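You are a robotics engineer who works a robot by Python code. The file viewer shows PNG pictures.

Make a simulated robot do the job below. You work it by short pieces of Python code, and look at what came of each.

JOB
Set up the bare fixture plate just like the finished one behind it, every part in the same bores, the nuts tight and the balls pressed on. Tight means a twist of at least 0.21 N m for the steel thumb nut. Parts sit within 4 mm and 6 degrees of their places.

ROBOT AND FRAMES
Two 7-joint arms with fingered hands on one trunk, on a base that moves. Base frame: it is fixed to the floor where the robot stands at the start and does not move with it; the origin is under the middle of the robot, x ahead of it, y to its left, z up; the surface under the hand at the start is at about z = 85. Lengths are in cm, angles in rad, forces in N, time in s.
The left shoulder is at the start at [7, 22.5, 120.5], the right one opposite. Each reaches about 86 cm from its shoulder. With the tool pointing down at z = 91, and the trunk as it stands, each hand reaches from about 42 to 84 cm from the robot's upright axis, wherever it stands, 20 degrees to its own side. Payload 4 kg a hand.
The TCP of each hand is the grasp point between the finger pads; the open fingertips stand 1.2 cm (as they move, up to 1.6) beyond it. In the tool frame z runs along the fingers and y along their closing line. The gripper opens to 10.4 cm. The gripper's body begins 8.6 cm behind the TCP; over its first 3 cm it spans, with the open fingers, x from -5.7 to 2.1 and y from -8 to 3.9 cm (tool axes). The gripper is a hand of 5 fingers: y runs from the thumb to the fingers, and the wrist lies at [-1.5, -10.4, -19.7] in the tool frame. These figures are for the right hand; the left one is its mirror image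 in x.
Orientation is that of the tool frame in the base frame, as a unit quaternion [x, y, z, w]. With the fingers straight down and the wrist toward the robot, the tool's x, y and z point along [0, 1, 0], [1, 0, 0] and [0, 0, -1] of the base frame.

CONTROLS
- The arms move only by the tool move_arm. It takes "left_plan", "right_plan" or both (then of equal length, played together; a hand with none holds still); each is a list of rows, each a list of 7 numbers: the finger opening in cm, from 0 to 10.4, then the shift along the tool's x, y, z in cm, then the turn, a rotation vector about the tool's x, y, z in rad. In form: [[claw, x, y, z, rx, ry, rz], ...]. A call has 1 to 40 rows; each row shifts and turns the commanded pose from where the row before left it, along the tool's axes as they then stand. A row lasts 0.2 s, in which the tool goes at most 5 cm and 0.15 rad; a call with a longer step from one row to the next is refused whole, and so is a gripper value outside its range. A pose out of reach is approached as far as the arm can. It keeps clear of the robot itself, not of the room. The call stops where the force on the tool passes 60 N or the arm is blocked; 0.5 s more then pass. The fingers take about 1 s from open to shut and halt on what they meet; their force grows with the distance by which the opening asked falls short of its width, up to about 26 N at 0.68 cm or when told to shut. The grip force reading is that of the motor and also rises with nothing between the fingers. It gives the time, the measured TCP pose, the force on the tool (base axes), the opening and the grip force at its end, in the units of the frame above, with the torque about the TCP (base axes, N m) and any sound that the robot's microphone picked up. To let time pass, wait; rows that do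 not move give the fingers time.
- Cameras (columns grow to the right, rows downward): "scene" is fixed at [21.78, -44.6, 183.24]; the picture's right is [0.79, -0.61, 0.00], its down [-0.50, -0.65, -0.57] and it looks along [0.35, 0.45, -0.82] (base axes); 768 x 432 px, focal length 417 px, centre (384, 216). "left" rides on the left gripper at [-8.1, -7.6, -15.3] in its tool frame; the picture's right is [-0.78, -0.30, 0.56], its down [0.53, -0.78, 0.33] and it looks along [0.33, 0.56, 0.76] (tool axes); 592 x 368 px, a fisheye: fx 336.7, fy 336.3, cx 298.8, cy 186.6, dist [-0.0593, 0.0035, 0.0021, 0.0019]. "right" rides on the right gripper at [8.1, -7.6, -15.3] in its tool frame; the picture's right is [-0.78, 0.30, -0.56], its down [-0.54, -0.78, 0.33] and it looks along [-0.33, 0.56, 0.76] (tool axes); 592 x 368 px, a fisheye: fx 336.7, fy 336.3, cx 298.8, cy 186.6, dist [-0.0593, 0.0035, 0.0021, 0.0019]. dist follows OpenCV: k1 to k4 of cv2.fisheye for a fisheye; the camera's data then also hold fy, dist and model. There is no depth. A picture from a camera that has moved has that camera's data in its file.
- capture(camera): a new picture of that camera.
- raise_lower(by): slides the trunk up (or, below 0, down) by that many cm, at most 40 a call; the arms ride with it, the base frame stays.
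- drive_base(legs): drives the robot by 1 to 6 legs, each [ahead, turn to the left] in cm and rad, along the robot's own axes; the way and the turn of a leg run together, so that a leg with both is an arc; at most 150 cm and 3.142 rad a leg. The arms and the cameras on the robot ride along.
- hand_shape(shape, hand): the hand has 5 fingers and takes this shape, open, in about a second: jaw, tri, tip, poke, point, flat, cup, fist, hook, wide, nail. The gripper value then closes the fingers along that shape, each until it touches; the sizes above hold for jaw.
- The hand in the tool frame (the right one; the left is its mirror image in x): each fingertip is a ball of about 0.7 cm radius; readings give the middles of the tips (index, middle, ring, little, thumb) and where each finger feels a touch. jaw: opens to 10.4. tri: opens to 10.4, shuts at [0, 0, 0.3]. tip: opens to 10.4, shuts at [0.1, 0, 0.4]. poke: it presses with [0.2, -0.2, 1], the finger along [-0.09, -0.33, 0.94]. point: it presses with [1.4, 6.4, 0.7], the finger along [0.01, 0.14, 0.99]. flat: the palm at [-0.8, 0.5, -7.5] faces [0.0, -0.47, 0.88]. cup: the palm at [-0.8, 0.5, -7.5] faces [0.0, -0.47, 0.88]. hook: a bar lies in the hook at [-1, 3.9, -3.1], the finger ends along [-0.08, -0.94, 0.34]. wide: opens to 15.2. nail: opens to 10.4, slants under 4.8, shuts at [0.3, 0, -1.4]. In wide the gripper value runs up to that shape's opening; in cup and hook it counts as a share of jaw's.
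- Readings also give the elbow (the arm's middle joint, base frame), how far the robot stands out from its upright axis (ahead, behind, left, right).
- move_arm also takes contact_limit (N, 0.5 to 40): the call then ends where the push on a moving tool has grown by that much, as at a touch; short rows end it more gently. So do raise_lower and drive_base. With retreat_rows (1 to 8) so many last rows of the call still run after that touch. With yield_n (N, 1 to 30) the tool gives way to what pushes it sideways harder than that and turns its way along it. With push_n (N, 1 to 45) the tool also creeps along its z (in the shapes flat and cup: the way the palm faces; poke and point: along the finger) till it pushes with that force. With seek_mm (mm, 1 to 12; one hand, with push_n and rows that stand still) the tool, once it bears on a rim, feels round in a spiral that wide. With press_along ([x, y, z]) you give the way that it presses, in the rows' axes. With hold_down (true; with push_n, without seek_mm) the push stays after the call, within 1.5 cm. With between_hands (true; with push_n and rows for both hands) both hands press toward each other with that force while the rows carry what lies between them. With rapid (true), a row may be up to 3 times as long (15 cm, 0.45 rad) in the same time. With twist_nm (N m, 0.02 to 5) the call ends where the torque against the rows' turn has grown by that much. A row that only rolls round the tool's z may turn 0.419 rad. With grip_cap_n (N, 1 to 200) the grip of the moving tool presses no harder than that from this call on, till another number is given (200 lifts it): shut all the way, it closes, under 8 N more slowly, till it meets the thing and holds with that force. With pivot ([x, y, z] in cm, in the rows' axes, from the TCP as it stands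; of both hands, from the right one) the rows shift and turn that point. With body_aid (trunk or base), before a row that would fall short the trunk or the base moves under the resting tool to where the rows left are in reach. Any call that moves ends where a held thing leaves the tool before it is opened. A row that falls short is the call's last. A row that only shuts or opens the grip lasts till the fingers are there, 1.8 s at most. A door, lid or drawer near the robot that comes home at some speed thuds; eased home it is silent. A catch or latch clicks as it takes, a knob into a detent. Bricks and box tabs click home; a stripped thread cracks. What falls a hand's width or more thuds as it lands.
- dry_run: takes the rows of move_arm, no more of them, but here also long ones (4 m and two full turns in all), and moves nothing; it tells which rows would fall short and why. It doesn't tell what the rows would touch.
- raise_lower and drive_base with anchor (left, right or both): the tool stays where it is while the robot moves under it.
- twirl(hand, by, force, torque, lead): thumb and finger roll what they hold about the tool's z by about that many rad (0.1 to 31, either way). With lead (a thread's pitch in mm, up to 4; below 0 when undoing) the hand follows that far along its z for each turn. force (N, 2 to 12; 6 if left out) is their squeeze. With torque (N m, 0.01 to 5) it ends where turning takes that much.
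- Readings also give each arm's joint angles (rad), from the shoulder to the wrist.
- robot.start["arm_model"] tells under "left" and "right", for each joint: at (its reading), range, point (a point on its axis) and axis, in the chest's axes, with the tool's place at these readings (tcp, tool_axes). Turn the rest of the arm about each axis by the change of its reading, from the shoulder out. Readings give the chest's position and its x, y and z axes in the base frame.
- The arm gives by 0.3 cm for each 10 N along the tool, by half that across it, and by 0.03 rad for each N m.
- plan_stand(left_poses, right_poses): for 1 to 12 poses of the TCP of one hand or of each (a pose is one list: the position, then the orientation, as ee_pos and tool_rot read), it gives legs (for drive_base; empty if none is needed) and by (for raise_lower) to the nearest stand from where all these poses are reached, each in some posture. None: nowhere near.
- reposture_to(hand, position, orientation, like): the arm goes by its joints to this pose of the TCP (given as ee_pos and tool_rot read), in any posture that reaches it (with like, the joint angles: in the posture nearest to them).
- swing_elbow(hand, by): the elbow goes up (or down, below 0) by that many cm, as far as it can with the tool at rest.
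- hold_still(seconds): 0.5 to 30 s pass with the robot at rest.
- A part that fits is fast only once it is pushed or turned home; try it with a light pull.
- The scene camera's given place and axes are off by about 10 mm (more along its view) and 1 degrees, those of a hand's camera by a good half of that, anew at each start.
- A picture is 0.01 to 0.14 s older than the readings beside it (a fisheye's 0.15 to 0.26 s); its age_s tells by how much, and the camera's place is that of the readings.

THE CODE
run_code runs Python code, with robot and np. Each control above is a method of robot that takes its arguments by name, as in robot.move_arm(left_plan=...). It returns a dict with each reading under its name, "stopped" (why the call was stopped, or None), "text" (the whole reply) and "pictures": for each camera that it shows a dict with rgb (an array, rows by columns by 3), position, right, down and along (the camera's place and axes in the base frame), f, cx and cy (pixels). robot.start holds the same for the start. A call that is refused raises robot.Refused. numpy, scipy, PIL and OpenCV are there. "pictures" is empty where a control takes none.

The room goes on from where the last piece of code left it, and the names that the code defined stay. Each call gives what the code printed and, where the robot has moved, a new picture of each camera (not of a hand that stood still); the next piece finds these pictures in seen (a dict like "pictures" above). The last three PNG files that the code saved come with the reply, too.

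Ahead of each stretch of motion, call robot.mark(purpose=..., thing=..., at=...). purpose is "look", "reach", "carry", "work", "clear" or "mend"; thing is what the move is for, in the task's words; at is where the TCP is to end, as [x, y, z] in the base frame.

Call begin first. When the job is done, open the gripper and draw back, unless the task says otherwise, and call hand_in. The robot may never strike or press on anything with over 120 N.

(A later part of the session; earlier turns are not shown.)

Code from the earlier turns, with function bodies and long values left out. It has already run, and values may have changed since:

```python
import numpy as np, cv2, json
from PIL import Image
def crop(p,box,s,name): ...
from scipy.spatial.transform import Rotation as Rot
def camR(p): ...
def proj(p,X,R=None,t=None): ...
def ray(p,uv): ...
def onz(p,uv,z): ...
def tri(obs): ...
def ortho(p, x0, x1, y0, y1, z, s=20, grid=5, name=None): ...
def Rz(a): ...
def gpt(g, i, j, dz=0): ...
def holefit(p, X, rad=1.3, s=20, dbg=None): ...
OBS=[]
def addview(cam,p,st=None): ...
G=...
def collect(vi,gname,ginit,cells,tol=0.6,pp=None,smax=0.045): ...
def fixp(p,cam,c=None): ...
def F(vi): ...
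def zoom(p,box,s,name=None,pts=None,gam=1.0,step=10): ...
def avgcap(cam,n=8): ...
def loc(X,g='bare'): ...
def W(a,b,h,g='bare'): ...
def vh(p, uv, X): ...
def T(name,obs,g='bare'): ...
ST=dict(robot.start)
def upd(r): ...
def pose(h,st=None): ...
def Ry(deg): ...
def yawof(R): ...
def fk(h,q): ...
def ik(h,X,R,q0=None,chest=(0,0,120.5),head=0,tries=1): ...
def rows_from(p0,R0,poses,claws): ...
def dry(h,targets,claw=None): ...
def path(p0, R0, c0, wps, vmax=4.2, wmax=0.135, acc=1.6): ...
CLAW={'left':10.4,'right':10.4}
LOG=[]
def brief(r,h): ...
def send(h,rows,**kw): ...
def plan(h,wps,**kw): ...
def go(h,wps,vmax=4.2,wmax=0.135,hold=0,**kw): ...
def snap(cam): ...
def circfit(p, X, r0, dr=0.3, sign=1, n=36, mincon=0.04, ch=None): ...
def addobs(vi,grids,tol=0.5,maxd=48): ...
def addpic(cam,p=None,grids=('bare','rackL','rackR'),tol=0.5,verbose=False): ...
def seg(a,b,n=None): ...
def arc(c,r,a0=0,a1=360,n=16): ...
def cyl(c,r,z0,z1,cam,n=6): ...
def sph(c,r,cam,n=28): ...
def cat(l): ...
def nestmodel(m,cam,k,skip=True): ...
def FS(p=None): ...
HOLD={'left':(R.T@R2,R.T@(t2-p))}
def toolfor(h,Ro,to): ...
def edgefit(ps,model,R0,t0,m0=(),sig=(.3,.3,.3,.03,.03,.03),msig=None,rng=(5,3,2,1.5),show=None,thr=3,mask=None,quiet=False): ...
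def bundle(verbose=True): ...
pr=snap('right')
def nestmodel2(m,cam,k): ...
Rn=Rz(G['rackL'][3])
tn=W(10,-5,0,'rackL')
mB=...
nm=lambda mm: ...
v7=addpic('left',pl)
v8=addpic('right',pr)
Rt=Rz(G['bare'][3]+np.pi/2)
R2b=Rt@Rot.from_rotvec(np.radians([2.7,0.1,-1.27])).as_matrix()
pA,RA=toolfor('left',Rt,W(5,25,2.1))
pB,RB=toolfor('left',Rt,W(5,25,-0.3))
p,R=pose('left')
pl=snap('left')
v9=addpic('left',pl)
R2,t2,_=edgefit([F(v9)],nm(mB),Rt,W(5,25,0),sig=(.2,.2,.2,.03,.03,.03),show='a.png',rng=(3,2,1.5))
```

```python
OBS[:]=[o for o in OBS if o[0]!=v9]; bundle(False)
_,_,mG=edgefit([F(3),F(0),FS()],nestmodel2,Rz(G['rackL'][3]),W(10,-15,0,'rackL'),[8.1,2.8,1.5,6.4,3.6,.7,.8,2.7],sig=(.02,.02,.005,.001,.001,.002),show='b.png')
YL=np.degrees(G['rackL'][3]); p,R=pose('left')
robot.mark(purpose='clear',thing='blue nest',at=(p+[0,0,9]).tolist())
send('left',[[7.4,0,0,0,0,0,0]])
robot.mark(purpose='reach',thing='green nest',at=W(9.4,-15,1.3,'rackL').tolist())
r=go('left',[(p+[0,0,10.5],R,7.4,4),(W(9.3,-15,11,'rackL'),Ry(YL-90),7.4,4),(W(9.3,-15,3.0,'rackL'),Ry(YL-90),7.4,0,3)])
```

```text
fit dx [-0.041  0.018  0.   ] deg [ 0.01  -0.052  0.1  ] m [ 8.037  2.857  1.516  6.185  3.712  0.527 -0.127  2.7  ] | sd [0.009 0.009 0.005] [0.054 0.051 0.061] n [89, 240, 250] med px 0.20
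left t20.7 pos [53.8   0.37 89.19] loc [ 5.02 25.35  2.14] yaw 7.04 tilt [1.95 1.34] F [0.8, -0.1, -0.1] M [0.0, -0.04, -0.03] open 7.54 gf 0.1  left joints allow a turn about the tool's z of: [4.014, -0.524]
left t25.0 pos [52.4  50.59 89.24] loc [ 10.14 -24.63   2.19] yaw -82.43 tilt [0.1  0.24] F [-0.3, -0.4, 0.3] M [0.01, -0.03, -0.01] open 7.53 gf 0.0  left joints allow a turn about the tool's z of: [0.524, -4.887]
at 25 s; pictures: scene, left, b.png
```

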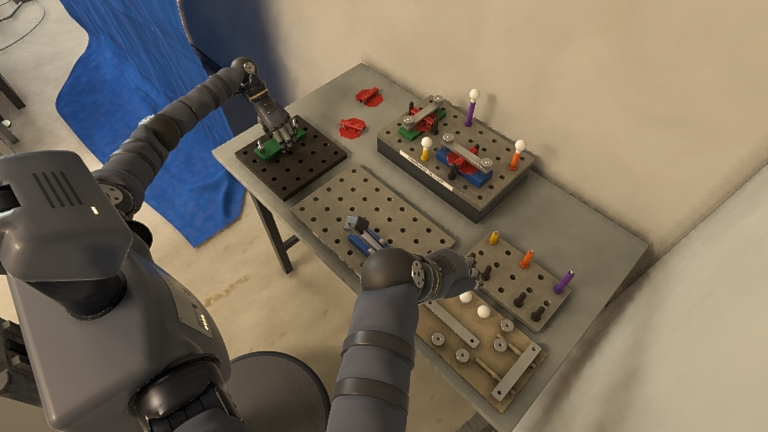

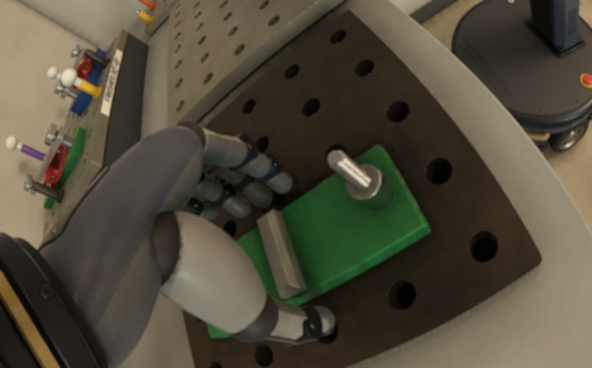

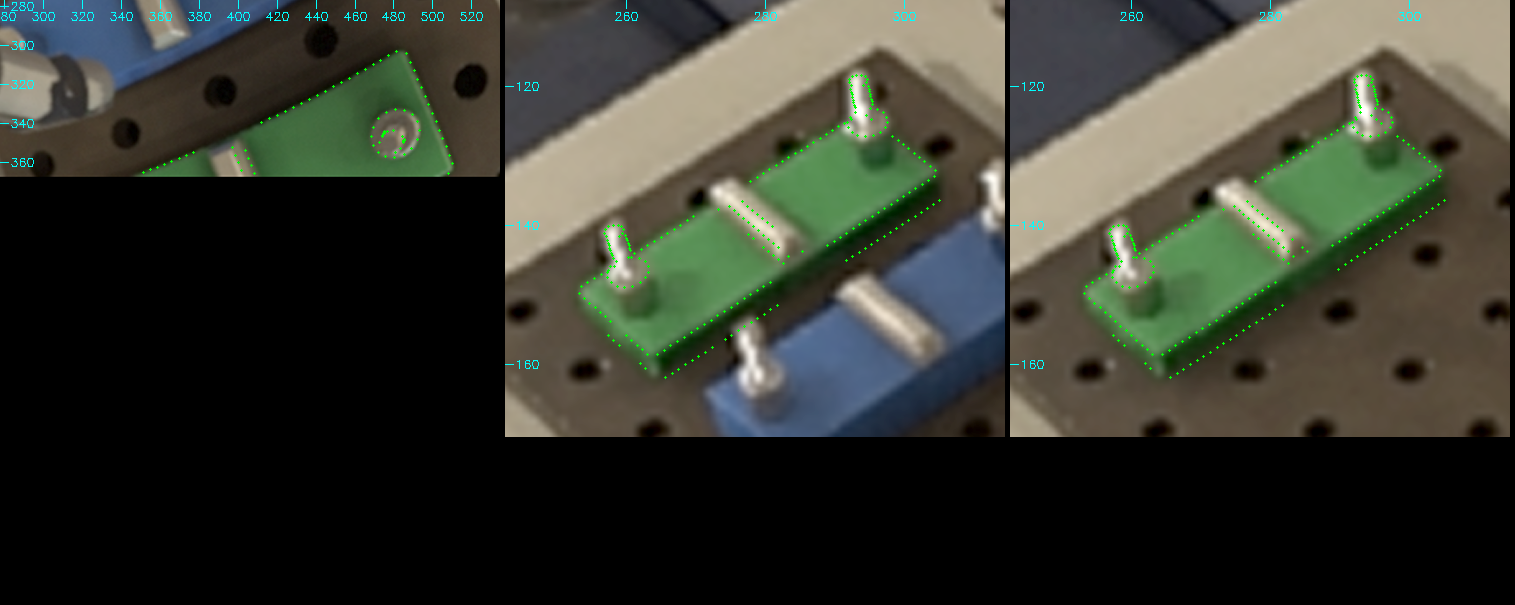

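```python
for r in LOG[-5:]: print(r['clock'],r['left_ee_pos'],r['left_tool_rot'],r['chest position'],r['trunk travel left (down, up)'],r['left_joint angles'],r['stopped'])
print(LOG[-3]['text'])
pl=snap('left'); v10=addpic('left',pl)
_,_,mG=edgefit([F(3),F(0),F(v10)],nestmodel2,Rz(G['rackL'][3]),W(10,-15,0,'rackL'),[8.1,2.8,1.5,6.4,3.6,.7,.8,2.7],sig=(.02,.02,.005,.001,.001,.002),show='b.png')
print(loc(pose('left')[0],'rackL'))
```

```text
13.4 [54.09, 0.35, 91.86] [0.671, 0.741, 0.001, -0.012] [0.05, -0.09, 120.39] [-70.0, 24.0] [0.932, 0.222, -1.096, 1.77, 0.342, -1.773, 1.189] None
16.0 [53.66, 0.41, 89.35] [0.662, 0.749, 0.02, 0.002] [0.0, -0.09, 120.4] [-70.0, 24.0] [0.883, 0.232, -1.143, 1.773, 0.25, -1.731, 1.236] None
17.3 [53.59, 0.33, 89.03] [0.662, 0.749, 0.018, 0.004] [-0.05, -0.04, 120.31] [-70.0, 24.0] [0.878, 0.23, -1.141, 1.763, 0.246, -1.723, 1.236] None
20.7 [53.8, 0.37, 89.19] [0.662, 0.749, 0.02, 0.005] [0.01, -0.16, 120.26] [-69.9, 24.1] [0.878, 0.229, -1.141, 1.765, 0.239, -1.724, 1.234] None
25.0 [52.4, 50.59, 89.24] [0.998, 0.066, 0.001, -0.002] [-0.1, 0.02, 120.23] [-69.9, 24.1] [0.955, 0.979, -0.712, 0.787, 1.742, -1.681, -1.74] None
clock: 17.3
left_ee_pos: [53.59, 0.33, 89.03]
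left_tool_rot: [0.662, 0.749, 0.018, 0.004]
left_ft_force: [2.6, 2.0, 10.5]
left_moment: [-0.01, 0.3, -0.04]
left_opening: 4.47
left_gripper_force: 25.7
left_shape: jaw
left_fingertips: [[-0.59, 3.15, 0.37], [1.16, 3.34, 0.41], [2.65, 3.37, 0.03], [4.15, 3.04, -1.26], [0.09, -3.19, 0.2]]
left_touch: [[-0.63, 2.86, 0.36], [1.13, 2.79, 0.43], [2.7, 2.84, -0.04], [4.24, 2.71, -0.86], [0.08, -2.79, 0.31]]
left_joint angles: [0.878, 0.23, -1.141, 1.763, 0.246, -1.723, 1.236]
left_elbow: [32.38, 28.35, 100.16]
right_ee_pos: [46.08, -25.59, 119.5]
right_tool_rot: [0.707, 0.707, 0.0, 0.0]
right_ft_force: [0.4, 0.0, 0.2]
right_moment: [-0.03, -0.01, -0.03]
right_opening: 10.34
right_gripper_force: 0.1
right_shape: jaw
right_fingertips: [[0.59, 5.86, 0.32], [-1.02, 5.87, 0.43], [-2.7, 5.87, 0.03], [-4.27, 5.71, -1.85], [0.0, -5.85, 0.26]]
right_joint angles: [-0.162, 2.267, 0.531, 2.126, 1.798, -1.007, 0.935]
right_elbow: [12.48, -47.07, 141.92]
left joints allow a turn about the tool's z of: [4.014, -0.524]
trunk travel left (down, up): [-70.0, 24.0]
robot x, y, heading: [0.07, -0.02, -0.001]
stands out: [60.2, 27.0, 34.8, 55.2]
chest position: [-0.05, -0.04, 120.31]
chest axes: [[1.0, 0.0002, 0.0008], [-0.0002, 1.0, -0.0002], [-0.0008, 0.0002, 1.0]]
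view 10 {'bare': 0, 'rackL': 9, 'rackR': 0}
d [-0.016  0.031 -0.142 -0.    -0.    -0.   ]
fit dx [-0.004 -0.019  0.004] deg [-0.117  0.024 -0.028] m [8.103 2.807 1.517 6.294 3.643 0.684 0.688 2.7  ] | sd [0.006 0.005 0.005] [0.051 0.047 0.045] n [88, 221, 160] med px 0.32
[  9.166 -15.135   2.188]
at 25 s; pictures: b.png
```

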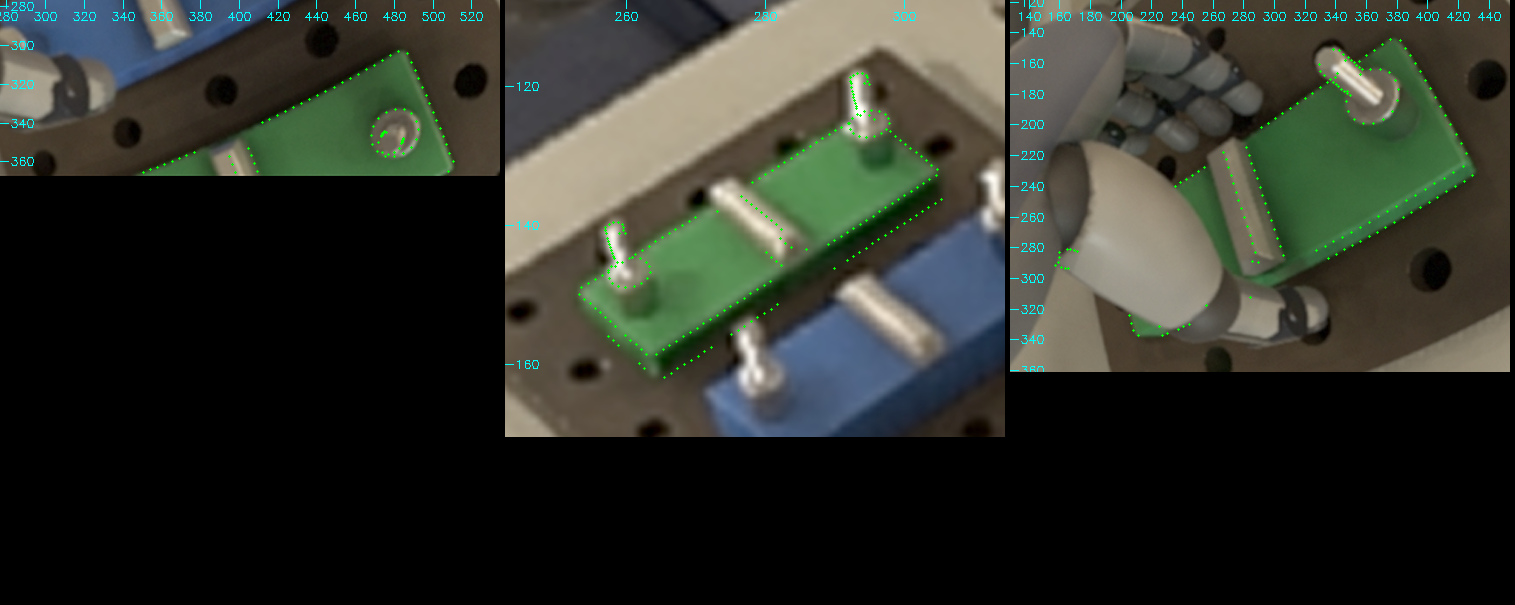

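```python
import re,time
t=time.time(); d=robot.dry_run(left_plan=[[7.4,0,0,0,0,0,0]]); print(time.time()-t); print({k:v for k,v in d.items() if k!='pictures'})
p,R=pose('left'); print(p+np.array(ST['left_fingertips'])@R.T)
d=robot.dry_run(left_plan=[[7.4,0,-100,0,0,0,0]]); print(d['text'])
print(p+(np.array(ST['left_fingertips'])+[0,-100,0])@R.T)
```

```text
0.11881828308105469
{'stopped': None, 'text': 'every row is in reach\nleft fingertips at the last pose, as now bent (base frame): [[52.2, 46.1, 88.8], [54.0, 46.2, 88.8], [55.5, 46.5, 89.1], [57.1, 46.5, 90.6], [51.7, 55.0, 89.0]]', 'every row is in reach': '', 'left fingertips at the last pose, as now bent (base frame)': [[52.2, 46.1, 88.8], [54.0, 46.2, 88.8], [55.5, 46.5, 89.1], [57.1, 46.5, 90.6], [51.7, 55.0, 89.0]]}
[[52.333 46.164 88.772]
 [54.147 46.254 88.795]
 [55.666 46.585 89.179]
 [57.239 46.567 90.612]
 [51.854 55.088 88.938]]
left hand would fall short: row 1 (row 1: the arm is stretched; short by 93.6 cm and 0.0 rad; no clear posture reaches the last pose from here; with body_aid the robot looks for a place from which the rows are in reach)
left fingertips at the last pose, as now bent (base frame): [[39.0, 145.2, 89.3], [40.8, 145.3, 89.3], [42.2, 145.6, 89.6], [43.9, 145.6, 91.1], [38.4, 154.1, 89.5]]
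[[ 39.164 145.293  89.157]
 [ 40.978 145.382  89.181]
 [ 42.497 145.714  89.565]
 [ 44.07  145.695  90.998]
 [ 38.684 154.217  89.323]]
at 25 s; pictures: scene
```

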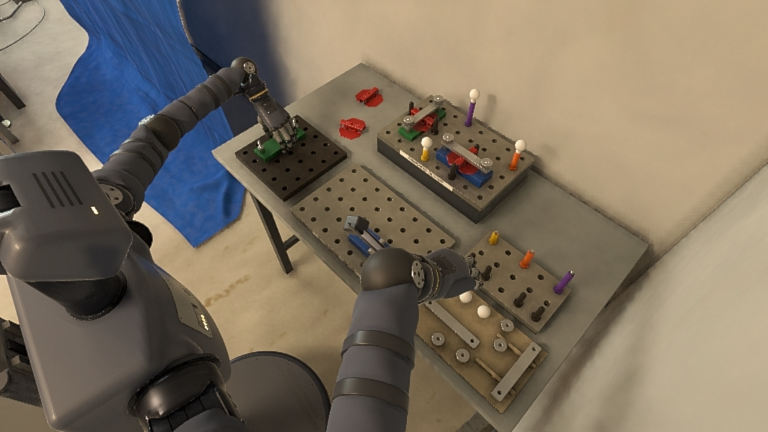

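```python
def cmdpose(h):
    key=h+' fingertips at the last pose, as now bent (base frame)'; c=min(CLAW[h],10.4)
    f=lambda v:np.array(robot.dry_run(**{h+'_plan':[[c,*v,0,0,0]]})[key]).mean(0)
    a=f([0,0,0]); y=(f([0,-150,0])-a)/-150; z=(f([0,0,-150])-a)/-150
    M=np.array([np.cross(y,z),y,z]).T; u,s,vt=np.linalg.svd(M); R=u@vt
    return a-R@np.array(ST[h+'_fingertips']).mean(0),R
def plan(h,wps,**kw):
    p,R=cmdpose(h); pm,Rm=pose(h)
    if np.linalg.norm(p-pm)>0.3: print('  cmd-meas',(p-pm).round(2))
    ps,cs=path(p,R,CLAW[h],wps,**kw); return rows_from(p,R,ps,cs)
pc,Rc=cmdpose('left'); print(pc-pose('left')[0],np.degrees(Rot.from_matrix(Rc@pose('left')[1].T).as_rotvec()))
YL=np.degrees(G['rackL'][3])
r=go('left',[(W(9.3,-15,1.2,'rackL'),Ry(YL-90),7.4,0,0.5)],contact_limit=4)
print(loc(pose('left')[0],'rackL'))
```

```text
[-0.151 -0.074  0.01 ] [0.048 0.206 0.065]
left t26.1 pos [52.62 50.45 88.34] loc [ 10.37 -24.48   1.3 ] yaw -82.32 tilt [0.1  0.24] F [0.5, 0.1, 2.2] M [-0.11, -0.02, 0.03] open 7.50 gf 0.1  left_touch: [[-0.84, 4.96, 1.09], -, -, -, -] | left joints allow a turn about the tool's z of: [0.524, -4.712]
[  9.366 -14.968   1.288]
at 26 s; pictures: scene, left
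```

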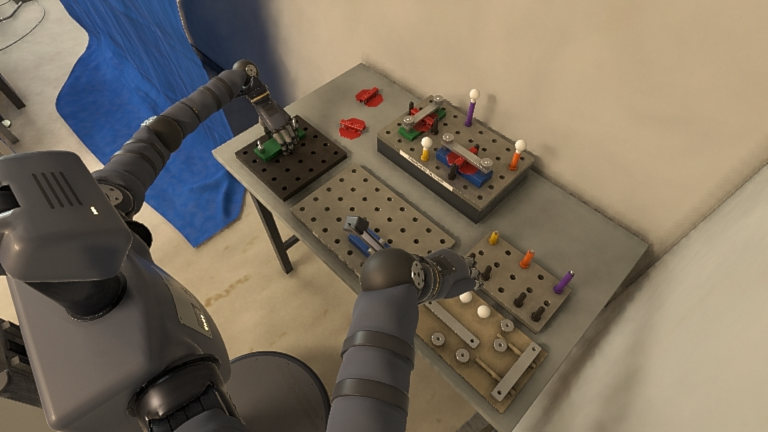

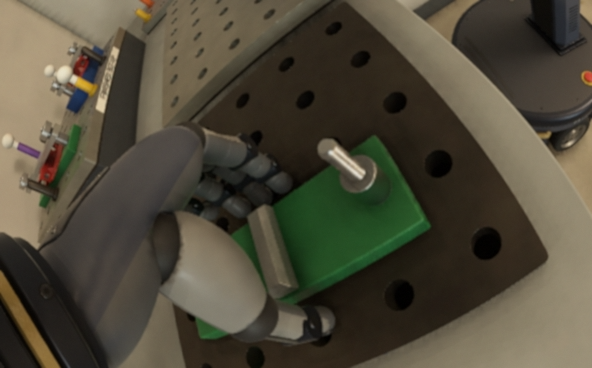

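```python
ZP=[87.2,0.08]; bundle(False)
r=send('left',[[6.6,0,0,-0.1,0,0,0],[0,0,0,0,0,0,0]])
snap('left'); pl=snap('left'); pg,Rg=pose('left'); v11=addpic('left',pl)
R1,t1=Rz(G['rackL'][3]),W(10,-15,0,'rackL')
_,_,mG=edgefit([F(3),F(0),F(v10),F(v11)],nestmodel2,R1,t1,mG,sig=(.02,.02,.005,.001,.001,.002))
HOLD['left']=(Rg.T@R1,Rg.T@(t1-pg))
robot.mark(purpose='carry',thing='green nest',at=W(9.3,5,1.3).tolist())
pT,RT=toolfor('left',Rz(G['bare'][3]),W(10,5,2.4))
if not r['stopped'] and ST['left_opening']>4:
    r=go('left',[(pg+[0,0,2.2],Rg,0,0,0.8),(pg+[0,0,5.5],Rg,0,2.5,2),(pT+[0,0,3],RT,0,2.5,3),(pT,RT,0,0,1.5)])
```

```text
left t27.2 pos [52.45 50.67 88.44] loc [ 10.23 -24.72   1.24] yaw -82.32 tilt [0.11 0.12] F [0.1, 3.4, 1.4] M [-0.07, 0.0, -0.05] open 4.75 gf 26.2  left_touch: [[-0.7, 3.11, 0.54], [1.11, 2.84, 0.27], [2.83, 3.04, -0.01], -, [0.01, -2.69, 0.31]] | left joints allow a turn about the tool's z of: [0.524, -4.712]
view 11 {'bare': 0, 'rackL': 9, 'rackR': 0}
d [ 0.094  0.032 -0.042 -0.001  0.001 -0.   ]
fit dx [-0.006 -0.025  0.004] deg [-0.116  0.099  0.032] m [8.115 2.799 1.53  6.378 3.691 0.693 0.689 2.7  ] | sd [0.005 0.004 0.005] [0.049 0.04  0.036] n [89, 222, 160, 167] med px 0.33
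left t31.1 pos [55.33 21.25 90.48] loc [9.26 4.82 3.28] yaw -82.32 tilt [-0.02  0.23] F [0.1, -0.4, -5.8] M [-0.02, 0.07, -0.03] open 4.60 gf 26.3  left_touch: [[-0.58, 3.04, 0.38], [1.08, 3.01, 0.4], [2.67, 2.97, -0.05], -, [-0.06, -2.51, 0.25]] | left joints allow a turn about the tool's z of: [2.269, -3.491]
at 31 s; pictures: scene, left
```

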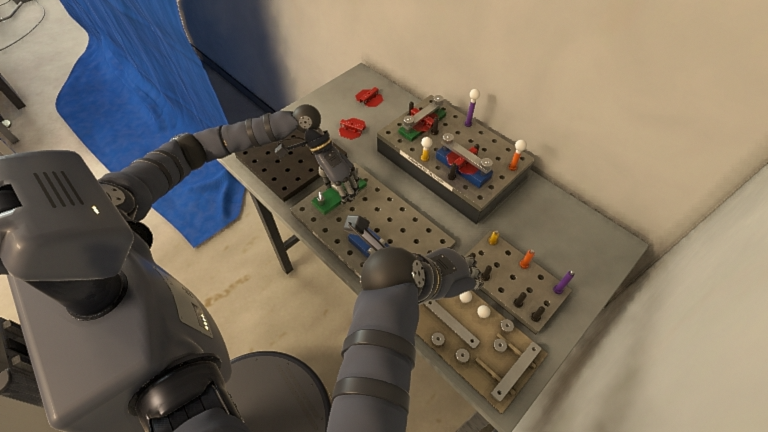

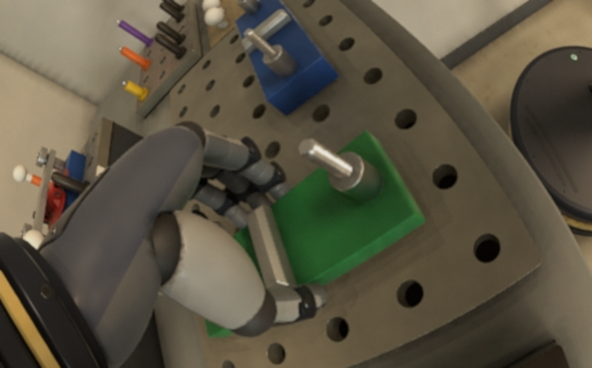

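```python
pl=snap('left'); v12=addpic('left',pl); p,R=pose('left')
Rt=Rz(G['bare'][3]); Sx=FS()
R2,t2,_=edgefit([F(v12),Sx],nm(mG),R@HOLD['left'][0],p+R@HOLD['left'][1],sig=(.4,.4,.4,.08,.08,.06),show='a.png',rng=(12,9,6,4,3,2,1.5))
print(loc(t2),np.degrees(Rot.from_matrix(Rt.T@R2).as_rotvec()))
```

```text
view 12 {'bare': 10, 'rackL': 0, 'rackR': 0}
d [-0.026 -0.013 -0.053 -0.    -0.001  0.   ]
fit dx [ 0.116 -0.016 -0.07 ] deg [0.781 4.67  0.976] m [] | sd [0.006 0.008 0.011] [0.115 0.078 0.055] n [164, 215] med px 0.50
[10.183  5.041  1.979] [0.905 4.776 0.925]
at 31 s; pictures: a.png
```

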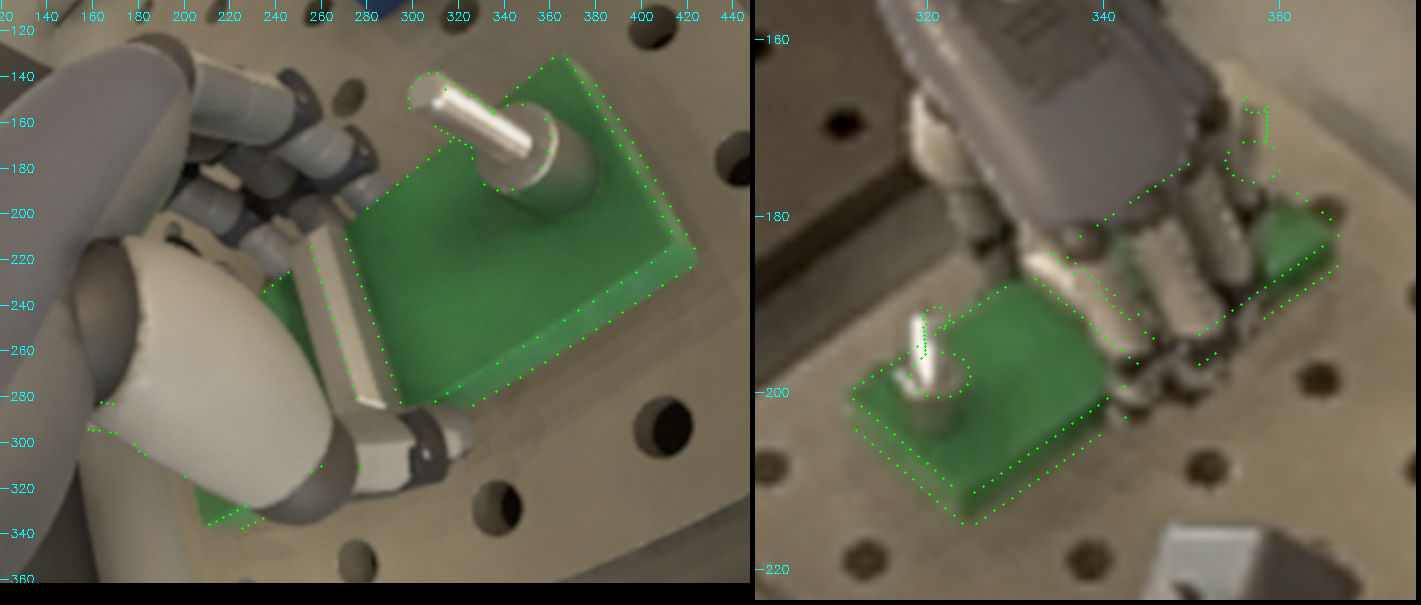

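```python
def servo(h,Rnow,tnow,goals):
    # tool waypoints (from the commanded pose) that bring the held thing from its measured pose to each goal
    pc,Rc=cmdpose(h); out=[]
    for g in goals:
        Q=g[0]@Rnow.T; out.append((g[1]+Q@(pc-tnow),Q@Rc,CLAW[h],*g[2:]))
    return out
R2b=Rt@Rot.from_rotvec(np.radians([0.8,4.4,0.9])).as_matrix()
r=go('left',servo('left',R2b,t2,[(Rt,W(10,5,2.0),0,0.4),(Rt,W(10,5,-0.5),0,0.4)]),contact_limit=14)
```

```text
cmd-meas [-0.08  0.03  0.3 ]
left t34.1 pos [55.04 21.39 89.67] loc [9.   4.64 2.47] yaw -82.91 tilt [ 4.71 -0.17] F [2.5, 0.0, -4.6] M [-0.02, 0.07, 0.02] open 4.60 gf 25.8 STOPPED: stopped in row 13 (left hand): the force on the tool changed by as much as was asked; the commanded pose now lies on the row's line, as far along as the tool got left_touch: [[-0.56, 3.01, 0.35], [1.1, 3.03, 0.35], [2.66, 3.03, 0.07], -, [0.08, -2.62, 0.27]] | left joints allow a turn about the tool's z of: [2.269, -2.443] | stopped in row 13 (left hand): the force on the tool changed by as much as was asked; the commanded pose now lies on the row's line, as far along as the tool got
at 34 s; pictures: scene, left
```

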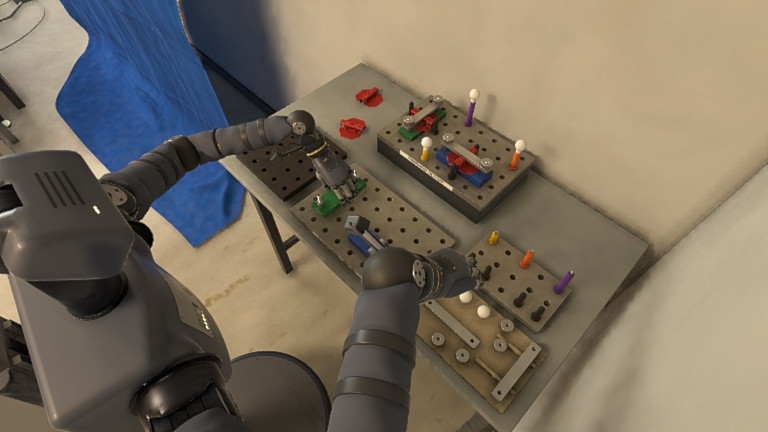

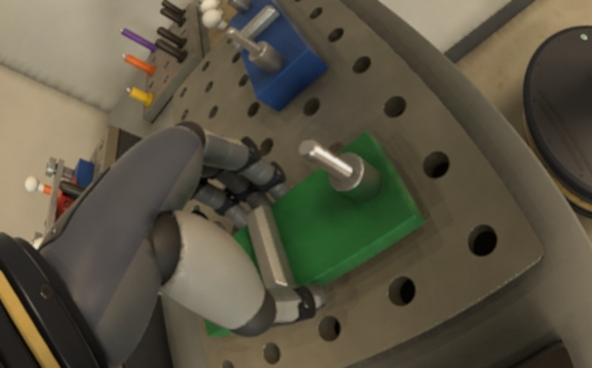

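```python
HOLD['left']=(R.T@R2b,R.T@(t2-p))
pl=snap('left'); v13=addpic('left',pl); p,R=pose('left'); Rt=Rz(G['bare'][3])
R2,t2,_=edgefit([F(v13),FS()],nm(mG),R@HOLD['left'][0],p+R@HOLD['left'][1],sig=(.3,.3,.3,.05,.05,.05),show='a.png',rng=(5,4,3,2,1.5))
print(loc(t2),np.degrees(Rot.from_matrix(Rt.T@R2).as_rotvec()))
R3,t3,_=edgefit([F(v13)],nm(mG),R2,t2,sig=(.3,.3,.3,.05,.05,.05),rng=(3,2,1.5))
print(loc(t3),np.degrees(Rot.from_matrix(Rt.T@R3).as_rotvec()))
zoom(pl,(190,110,470,350),4.5,'b.png',gam=.7,step=20)
```

```text
view 13 {'bare': 8, 'rackL': 0, 'rackR': 0}
d [ 0.079  0.028 -0.123 -0.001  0.001 -0.   ]
fit dx [ 0.012 -0.088  0.006] deg [-0.163 -0.401 -0.039] m [] | sd [0.007 0.007 0.01 ] [0.099 0.071 0.053] n [153, 215] med px 0.45
[10.033  4.935  1.25 ] [-0.357 -0.645  0.195]
fit dx [ 0.01  -0.018 -0.024] deg [ 0.276  0.069 -0.14 ] m [] | sd [0.007 0.008 0.012] [0.1   0.073 0.056] n [159] med px 0.35
[10.043  4.953  1.227] [-0.08  -0.576  0.057]
at 34 s; pictures: a.png, b.png
```

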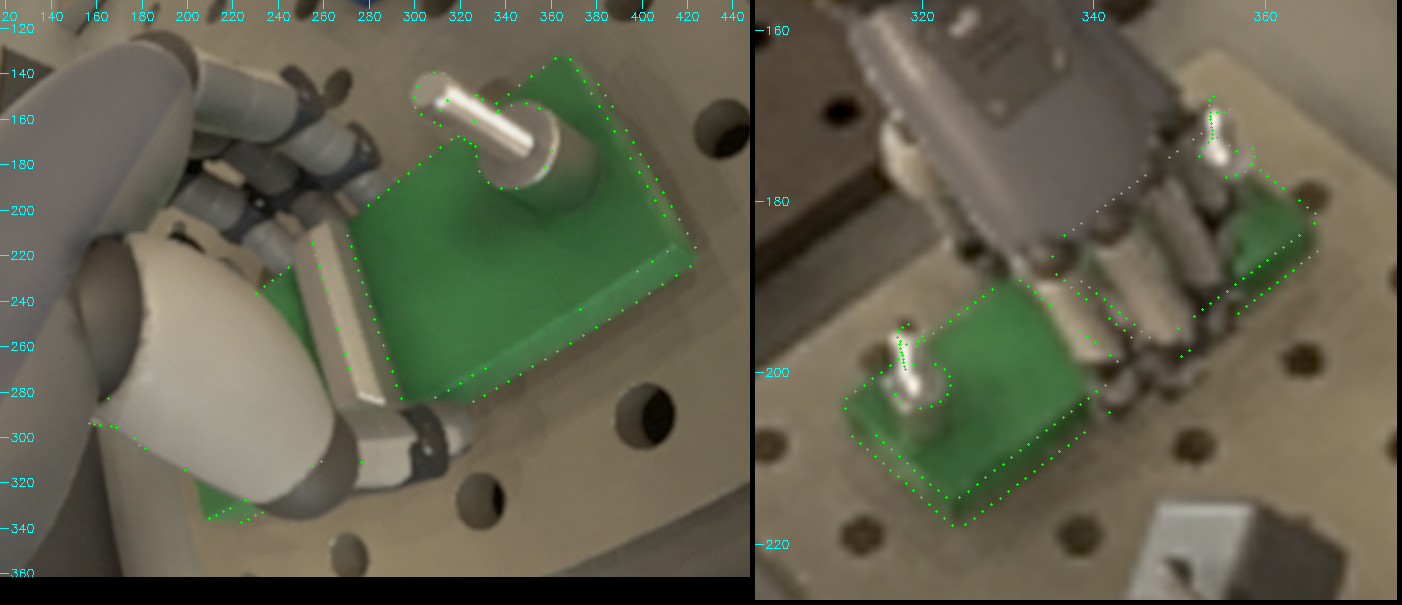

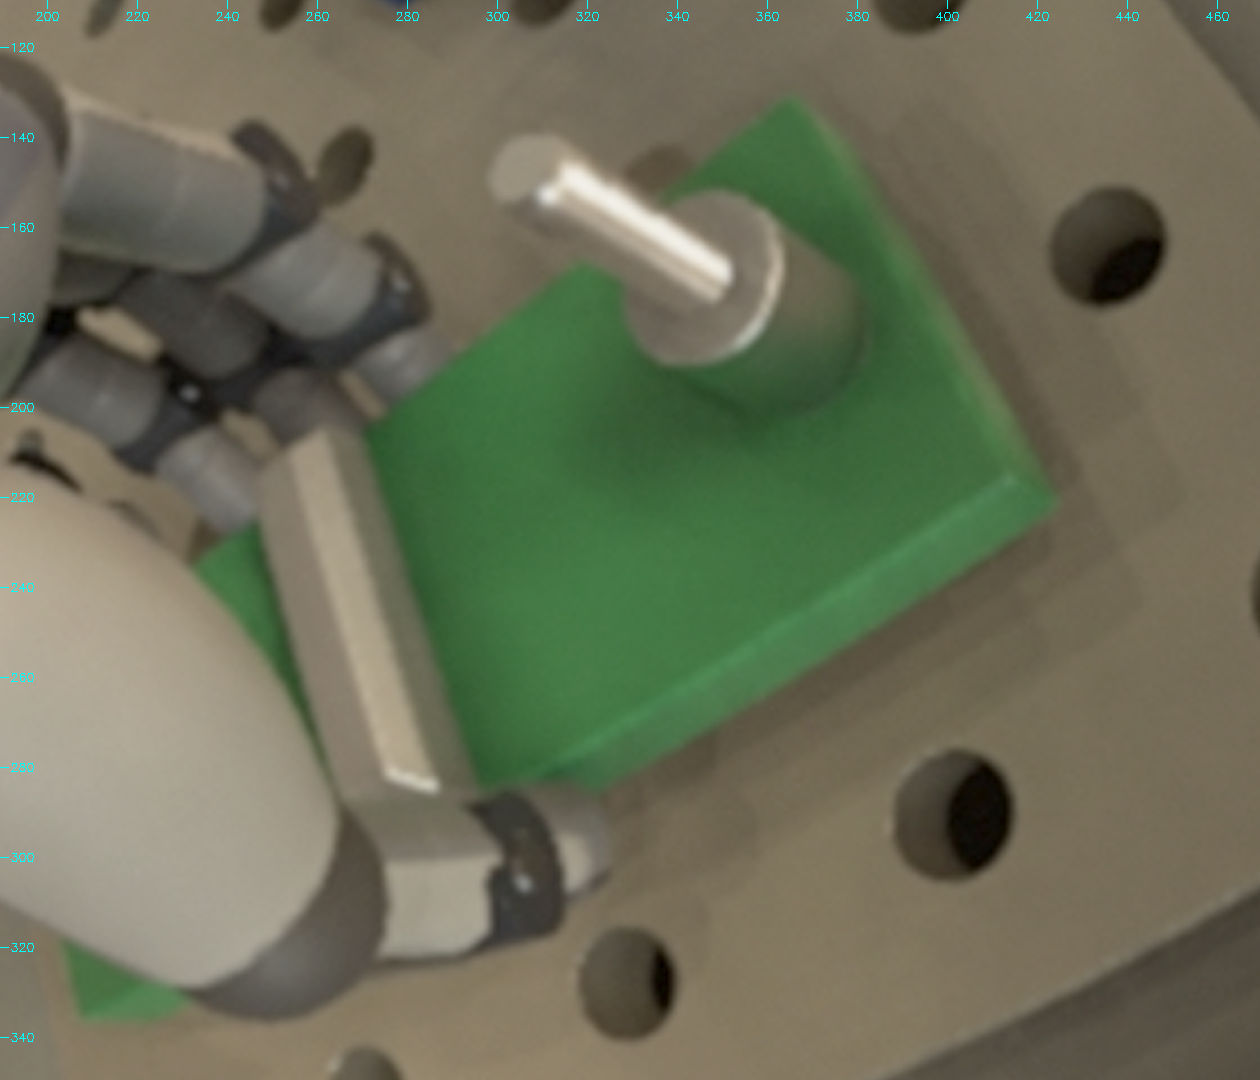

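```python
robot.mark(purpose='work',thing='green nest',at=W(9.1,4.7,1.2).tolist())
def wrows(h,vs,claw=None):
    R=cmdpose(h)[1]; c=CLAW[h] if claw is None else claw
    return [[c,*(R.T@np.array(v,float)).tolist(),0,0,0] for v in vs]
r=send('left',wrows('left',[[0.08,0,-0.05]]+[[0,0,-0.2]]*8),yield_n=1.5,contact_limit=20)
```

```text
left t36.2 pos [55.01 21.24 88.49] loc [8.95 4.74 1.29] yaw -83.26 tilt [ 4.83 -0.17] F [2.4, 0.6, 1.6] M [0.15, 0.09, 0.03] open 4.60 gf 26.2  left_touch: [[-0.6, 3.01, 0.37], [1.13, 2.99, 0.45], [2.76, 2.9, -0.01], -, [0.03, -2.74, 0.3]] | left joints allow a turn about the tool's z of: [2.269, -2.443]
at 36 s; pictures: scene, left
```

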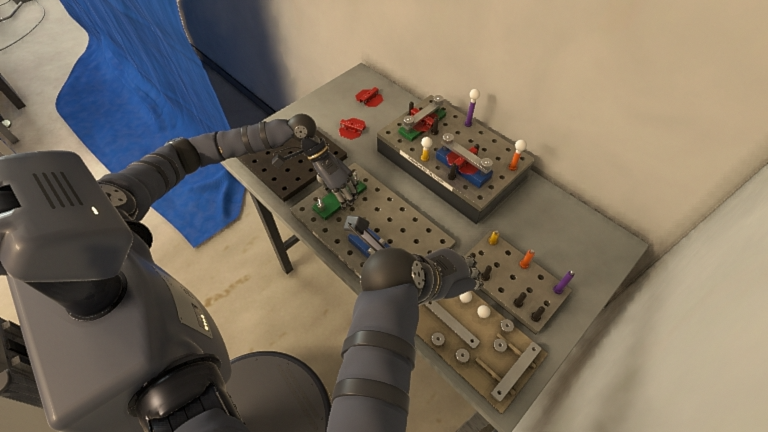

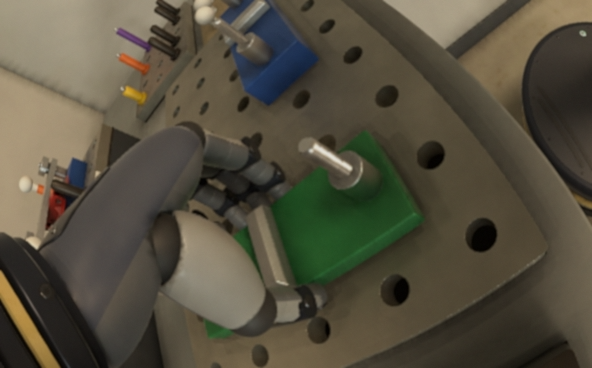

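```python
r=send('left',wrows('left',[[0.03,0,-0.15]]*2),contact_limit=12)
robot.mark(purpose='clear',thing='green nest',at=W(9,4.7,9).tolist())
r=send('left',[[7.2,0,0,0,0,0,0]])
def P7(X,R): return list(map(float,X))+Rot.from_matrix(R).as_quat().tolist()
def tilt(R,ax,deg): return R@Rot.from_rotvec(np.radians(deg)*np.eye(3)[ax]).as_matrix()
Y0=np.degrees(G['bare'][3])
def ps(l=None,r=None):
    kw={}
    if l: kw['left_poses']=[P7(*a) for a in l]
    if r: kw['right_poses']=[P7(*a) for a in r]
    t=time.time(); o=robot.plan_stand(**kw); print('%.1fs'%(time.time()-t),o['text'])
rf=np.array([90.2,53.6,87]); rn=np.array([76.7,44.7,87])
ps([(rn,Ry(30.5)),(W(10,5,3.4),Ry(Y0))])
ps([(rf,Ry(-80))]); ps([(rf,Ry(100))]); ps([(rf,tilt(Ry(-80),1,25))]); ps([(rf,tilt(Ry(100),1,-25))])
print(tilt(Ry(-80),1,25)[:,2],tilt(Ry(100),1,-25)[:,2])
ps(None,[(W(10,20,7,'rackR'),Ry(0)),(W(10,10,5,'rackR'),Ry(0)),(W(20,15,7),Ry(30)),(W(0,15,3),Ry(50))])
```

```text
left t37.0 pos [55.02 21.24 88.47] loc [8.96 4.74 1.27] yaw -83.25 tilt [ 4.94 -0.05] F [2.1, 1.9, 6.5] M [0.28, 0.15, 0.02] open 4.60 gf 25.5  left_touch: [[-0.62, 2.93, 0.41], [1.17, 3.03, 0.43], [2.7, 2.92, 0.0], -, [-0.1, -2.82, 0.37]] | left joints allow a turn about the tool's z of: [2.269, -2.443]
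left t39.8 pos [55.16 21.13 88.42] loc [9.09 4.86 1.22] yaw -83.24 tilt [4.81 0.17] F [0.3, 0.2, 0.1] M [-0.01, 0.0, 0.0] open 7.37 gf 0.0  left joints allow a turn about the tool's z of: [2.269, -2.443]
0.3s legs: [[15.0, 0.0]]
by: 0.0
0.6s legs: [[0.0, 0.541], [43.73, 0.0], [0.0, -0.541]]
by: 0.0
0.6s legs: [[0.0, 0.197], [38.24, 0.0], [0.0, -0.197]]
by: 0.0
0.8s legs: [[0.0, 0.644], [37.5, 0.0], [0.0, -0.644]]
by: 0.0
0.6s legs: [[0.0, 0.244], [30.92, 0.0], [0.0, -0.244]]
by: 0.0
[ 0.416  0.073 -0.906] [ 0.416  0.073 -0.906]
0.4s legs: [[0.0, -0.464], [16.77, 0.0], [0.0, 0.464]]
by: 0.0
at 40 s; pictures: scene, left
```

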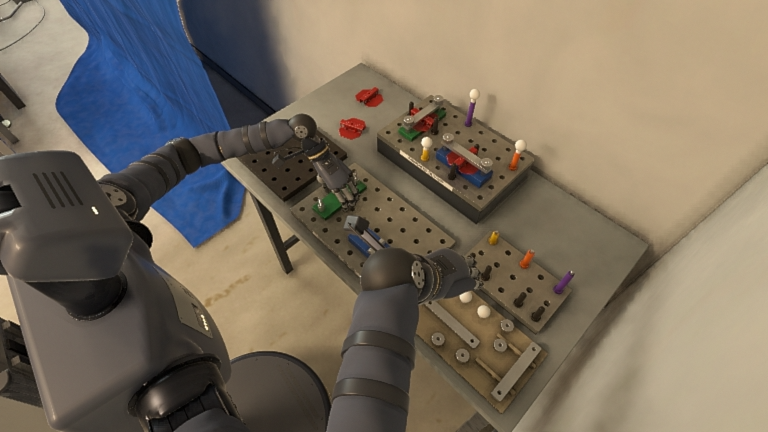

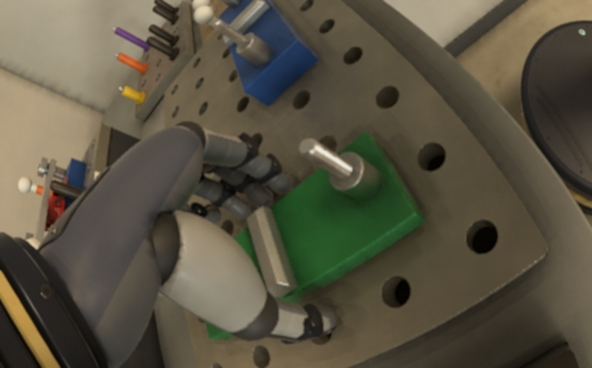

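```python
robot.mark(purpose='reach',thing='black pin',at=W(0,20,4.6,'rackR').tolist())
r=upd(robot.hand_shape(shape='tri',hand='right')); CLAW['right']=10.4; print(ST['right_fingertips'],ST['right_opening'])
YR=np.degrees(G['rackR'][3])
seq=[]
for (j,y1),(a,b,y2) in zip([(20,25),(15,25),(5,20),(0,35)],[(10,0,55),(10,10,40),(10,25,50),(0,25,75)]):
    seq=[(W(0,j,12,'rackR'),Ry(y1)),(W(0,j,4.6,'rackR'),Ry(y1)),(W(0,j,15,'rackR'),Ry(y1)),(W(a,b,15),Ry(y2)),(W(a,b,4.6),Ry(y2))]
    print(j,dry('right',seq).split('\n')[0])
print(dry('left',[(W(9,5,12),Ry(-83)),(np.array([60,48,103.]),Ry(20))]).split('\n')[0])
```

```text
[[0.8, 5.76, 0.32], [-0.86, 5.91, 0.41], [-2.58, -0.89, -4.95], [-3.7, -0.9, -5.43], [0.0, -5.85, 0.26]] 10.21
20 right hand would fall short: row 1, 2, 3, 4, 5 (row 1: joint 1, 2, 5 at its end (1 is at the shoulder); short by 1.9 cm and 0.017 rad; another posture of the arm reaches the last pose; with body_aid the robot looks for a place from which the rows are in reach)
15 right hand would fall short: row 1, 2, 3, 4, 5 (row 1: joint 1, 2 at its end (1 is at the shoulder); short by 1.3 cm and 0.017 rad; another posture of the arm reaches the last pose; with body_aid the robot looks for a place from which the rows are in reach)
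5 right hand would fall short: row 1, 2, 3, 4, 5 (row 1: joint 1, 2 at its end (1 is at the shoulder); short by 2.3 cm and 0.017 rad; another posture of the arm reaches the last pose; with body_aid the robot looks for a place from which the rows are in reach)
0 right hand would fall short: row 1, 2, 3, 4, 5 (row 1: joint 1, 2 at its end (1 is at the shoulder); short by 4.3 cm and 0.07 rad; another posture of the arm reaches the last pose; with body_aid the robot looks for a place from which the rows are in reach)
every row is in reach
at 41 s; pictures: scene
```

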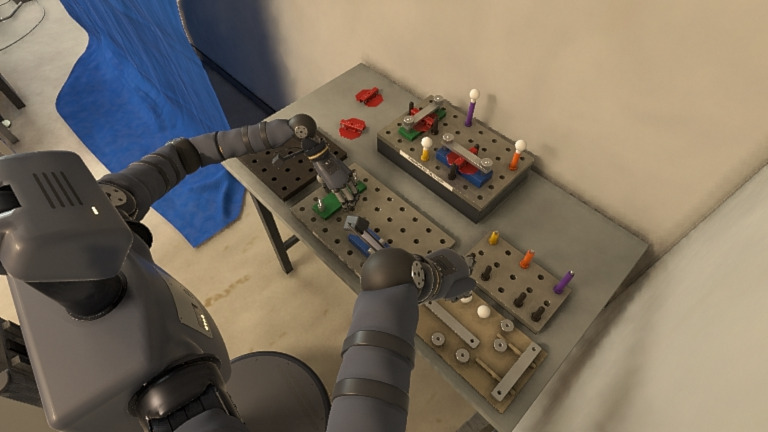

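```python
S=F(0); Rr=F(1)
print(ray(S,[(768,150),(700,212),(655,258)])); print(ray(Rr,[(478,0),(410,50),(347,92)]))
def az(p,uvs): 
    d=ray(p,uvs); return np.degrees(np.arctan2(d[:,1],d[:,0]))
print(az(S,[(768,150),(700,212),(655,258)]),az(Rr,[(478,0),(410,50),(347,92)]))
print('table corners',loc(onz(S,[(649,243)],85.2)[0]),onz(S,[(649,243),(362,63),(211,151)],85.2))
print('right cam floor line',onz(Rr,[(200,308),(185,368),(260,318)],0), onz(F(3),[(420,58),(515,2)],0))
Image.fromarray(np.hstack([zoom(S,(480,100,768,432),2.4,gam=.8,step=40),np.pad(zoom(Rr,(150,0,592,368),2,gam=.8,step=40),((0,60),(0,0),(0,0)))])).save('a.png')
X=W(0,20,15,'rackR')
for q0 in ([1.0,.6,.7,1.3,-.9,-1.8,-.8],[1.2,.3,.7,1.3,-.5,-1.8,-.8],[1.1,.9,.7,1.3,-1.2,-1.8,-.8]):
    e,q=ik('right',X,Ry(25),q0); print(e,q,fk('right',q)[2][3]+[0,0,120.5])
```

```text
[[ 0.845 -0.005 -0.534]
 [ 0.76  -0.004 -0.65 ]
 [ 0.679 -0.009 -0.734]]
[[ 0.935 -0.346 -0.083]
 [ 0.878 -0.331 -0.345]
 [ 0.785 -0.285 -0.55 ]]
[-0.335 -0.283 -0.786] [-20.286 -20.665 -19.964]
table corners [60.649 74.766 -2.004] [[115.417 -41.431  85.2  ]
 [ 99.863  71.193  85.2  ]
 [ 34.775  63.302  85.2  ]]
right cam floor line [[ 58.515 -55.9     0.   ]
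 [ 31.545 -59.567   0.   ]
 [ 66.194 -83.165   0.   ]] [[ 30.367 -60.961   0.   ]
 [-32.132 -65.689  -0.   ]]
2.697022769377524e-05 [ 1.35   0.049  0.887  0.769 -0.336 -1.518 -1.01 ] [ 39.34  -25.666 114.548]
3.12466422602307e-05 [ 1.318  0.078  0.779  0.769 -0.229 -1.53  -0.966] [ 39.083 -26.469 113.699]
1.8631738058374096e-05 [ 1.386  0.023  1.     0.769 -0.446 -1.5   -1.054] [ 39.569 -24.936 115.531]
at 41 s; pictures: a.png
```

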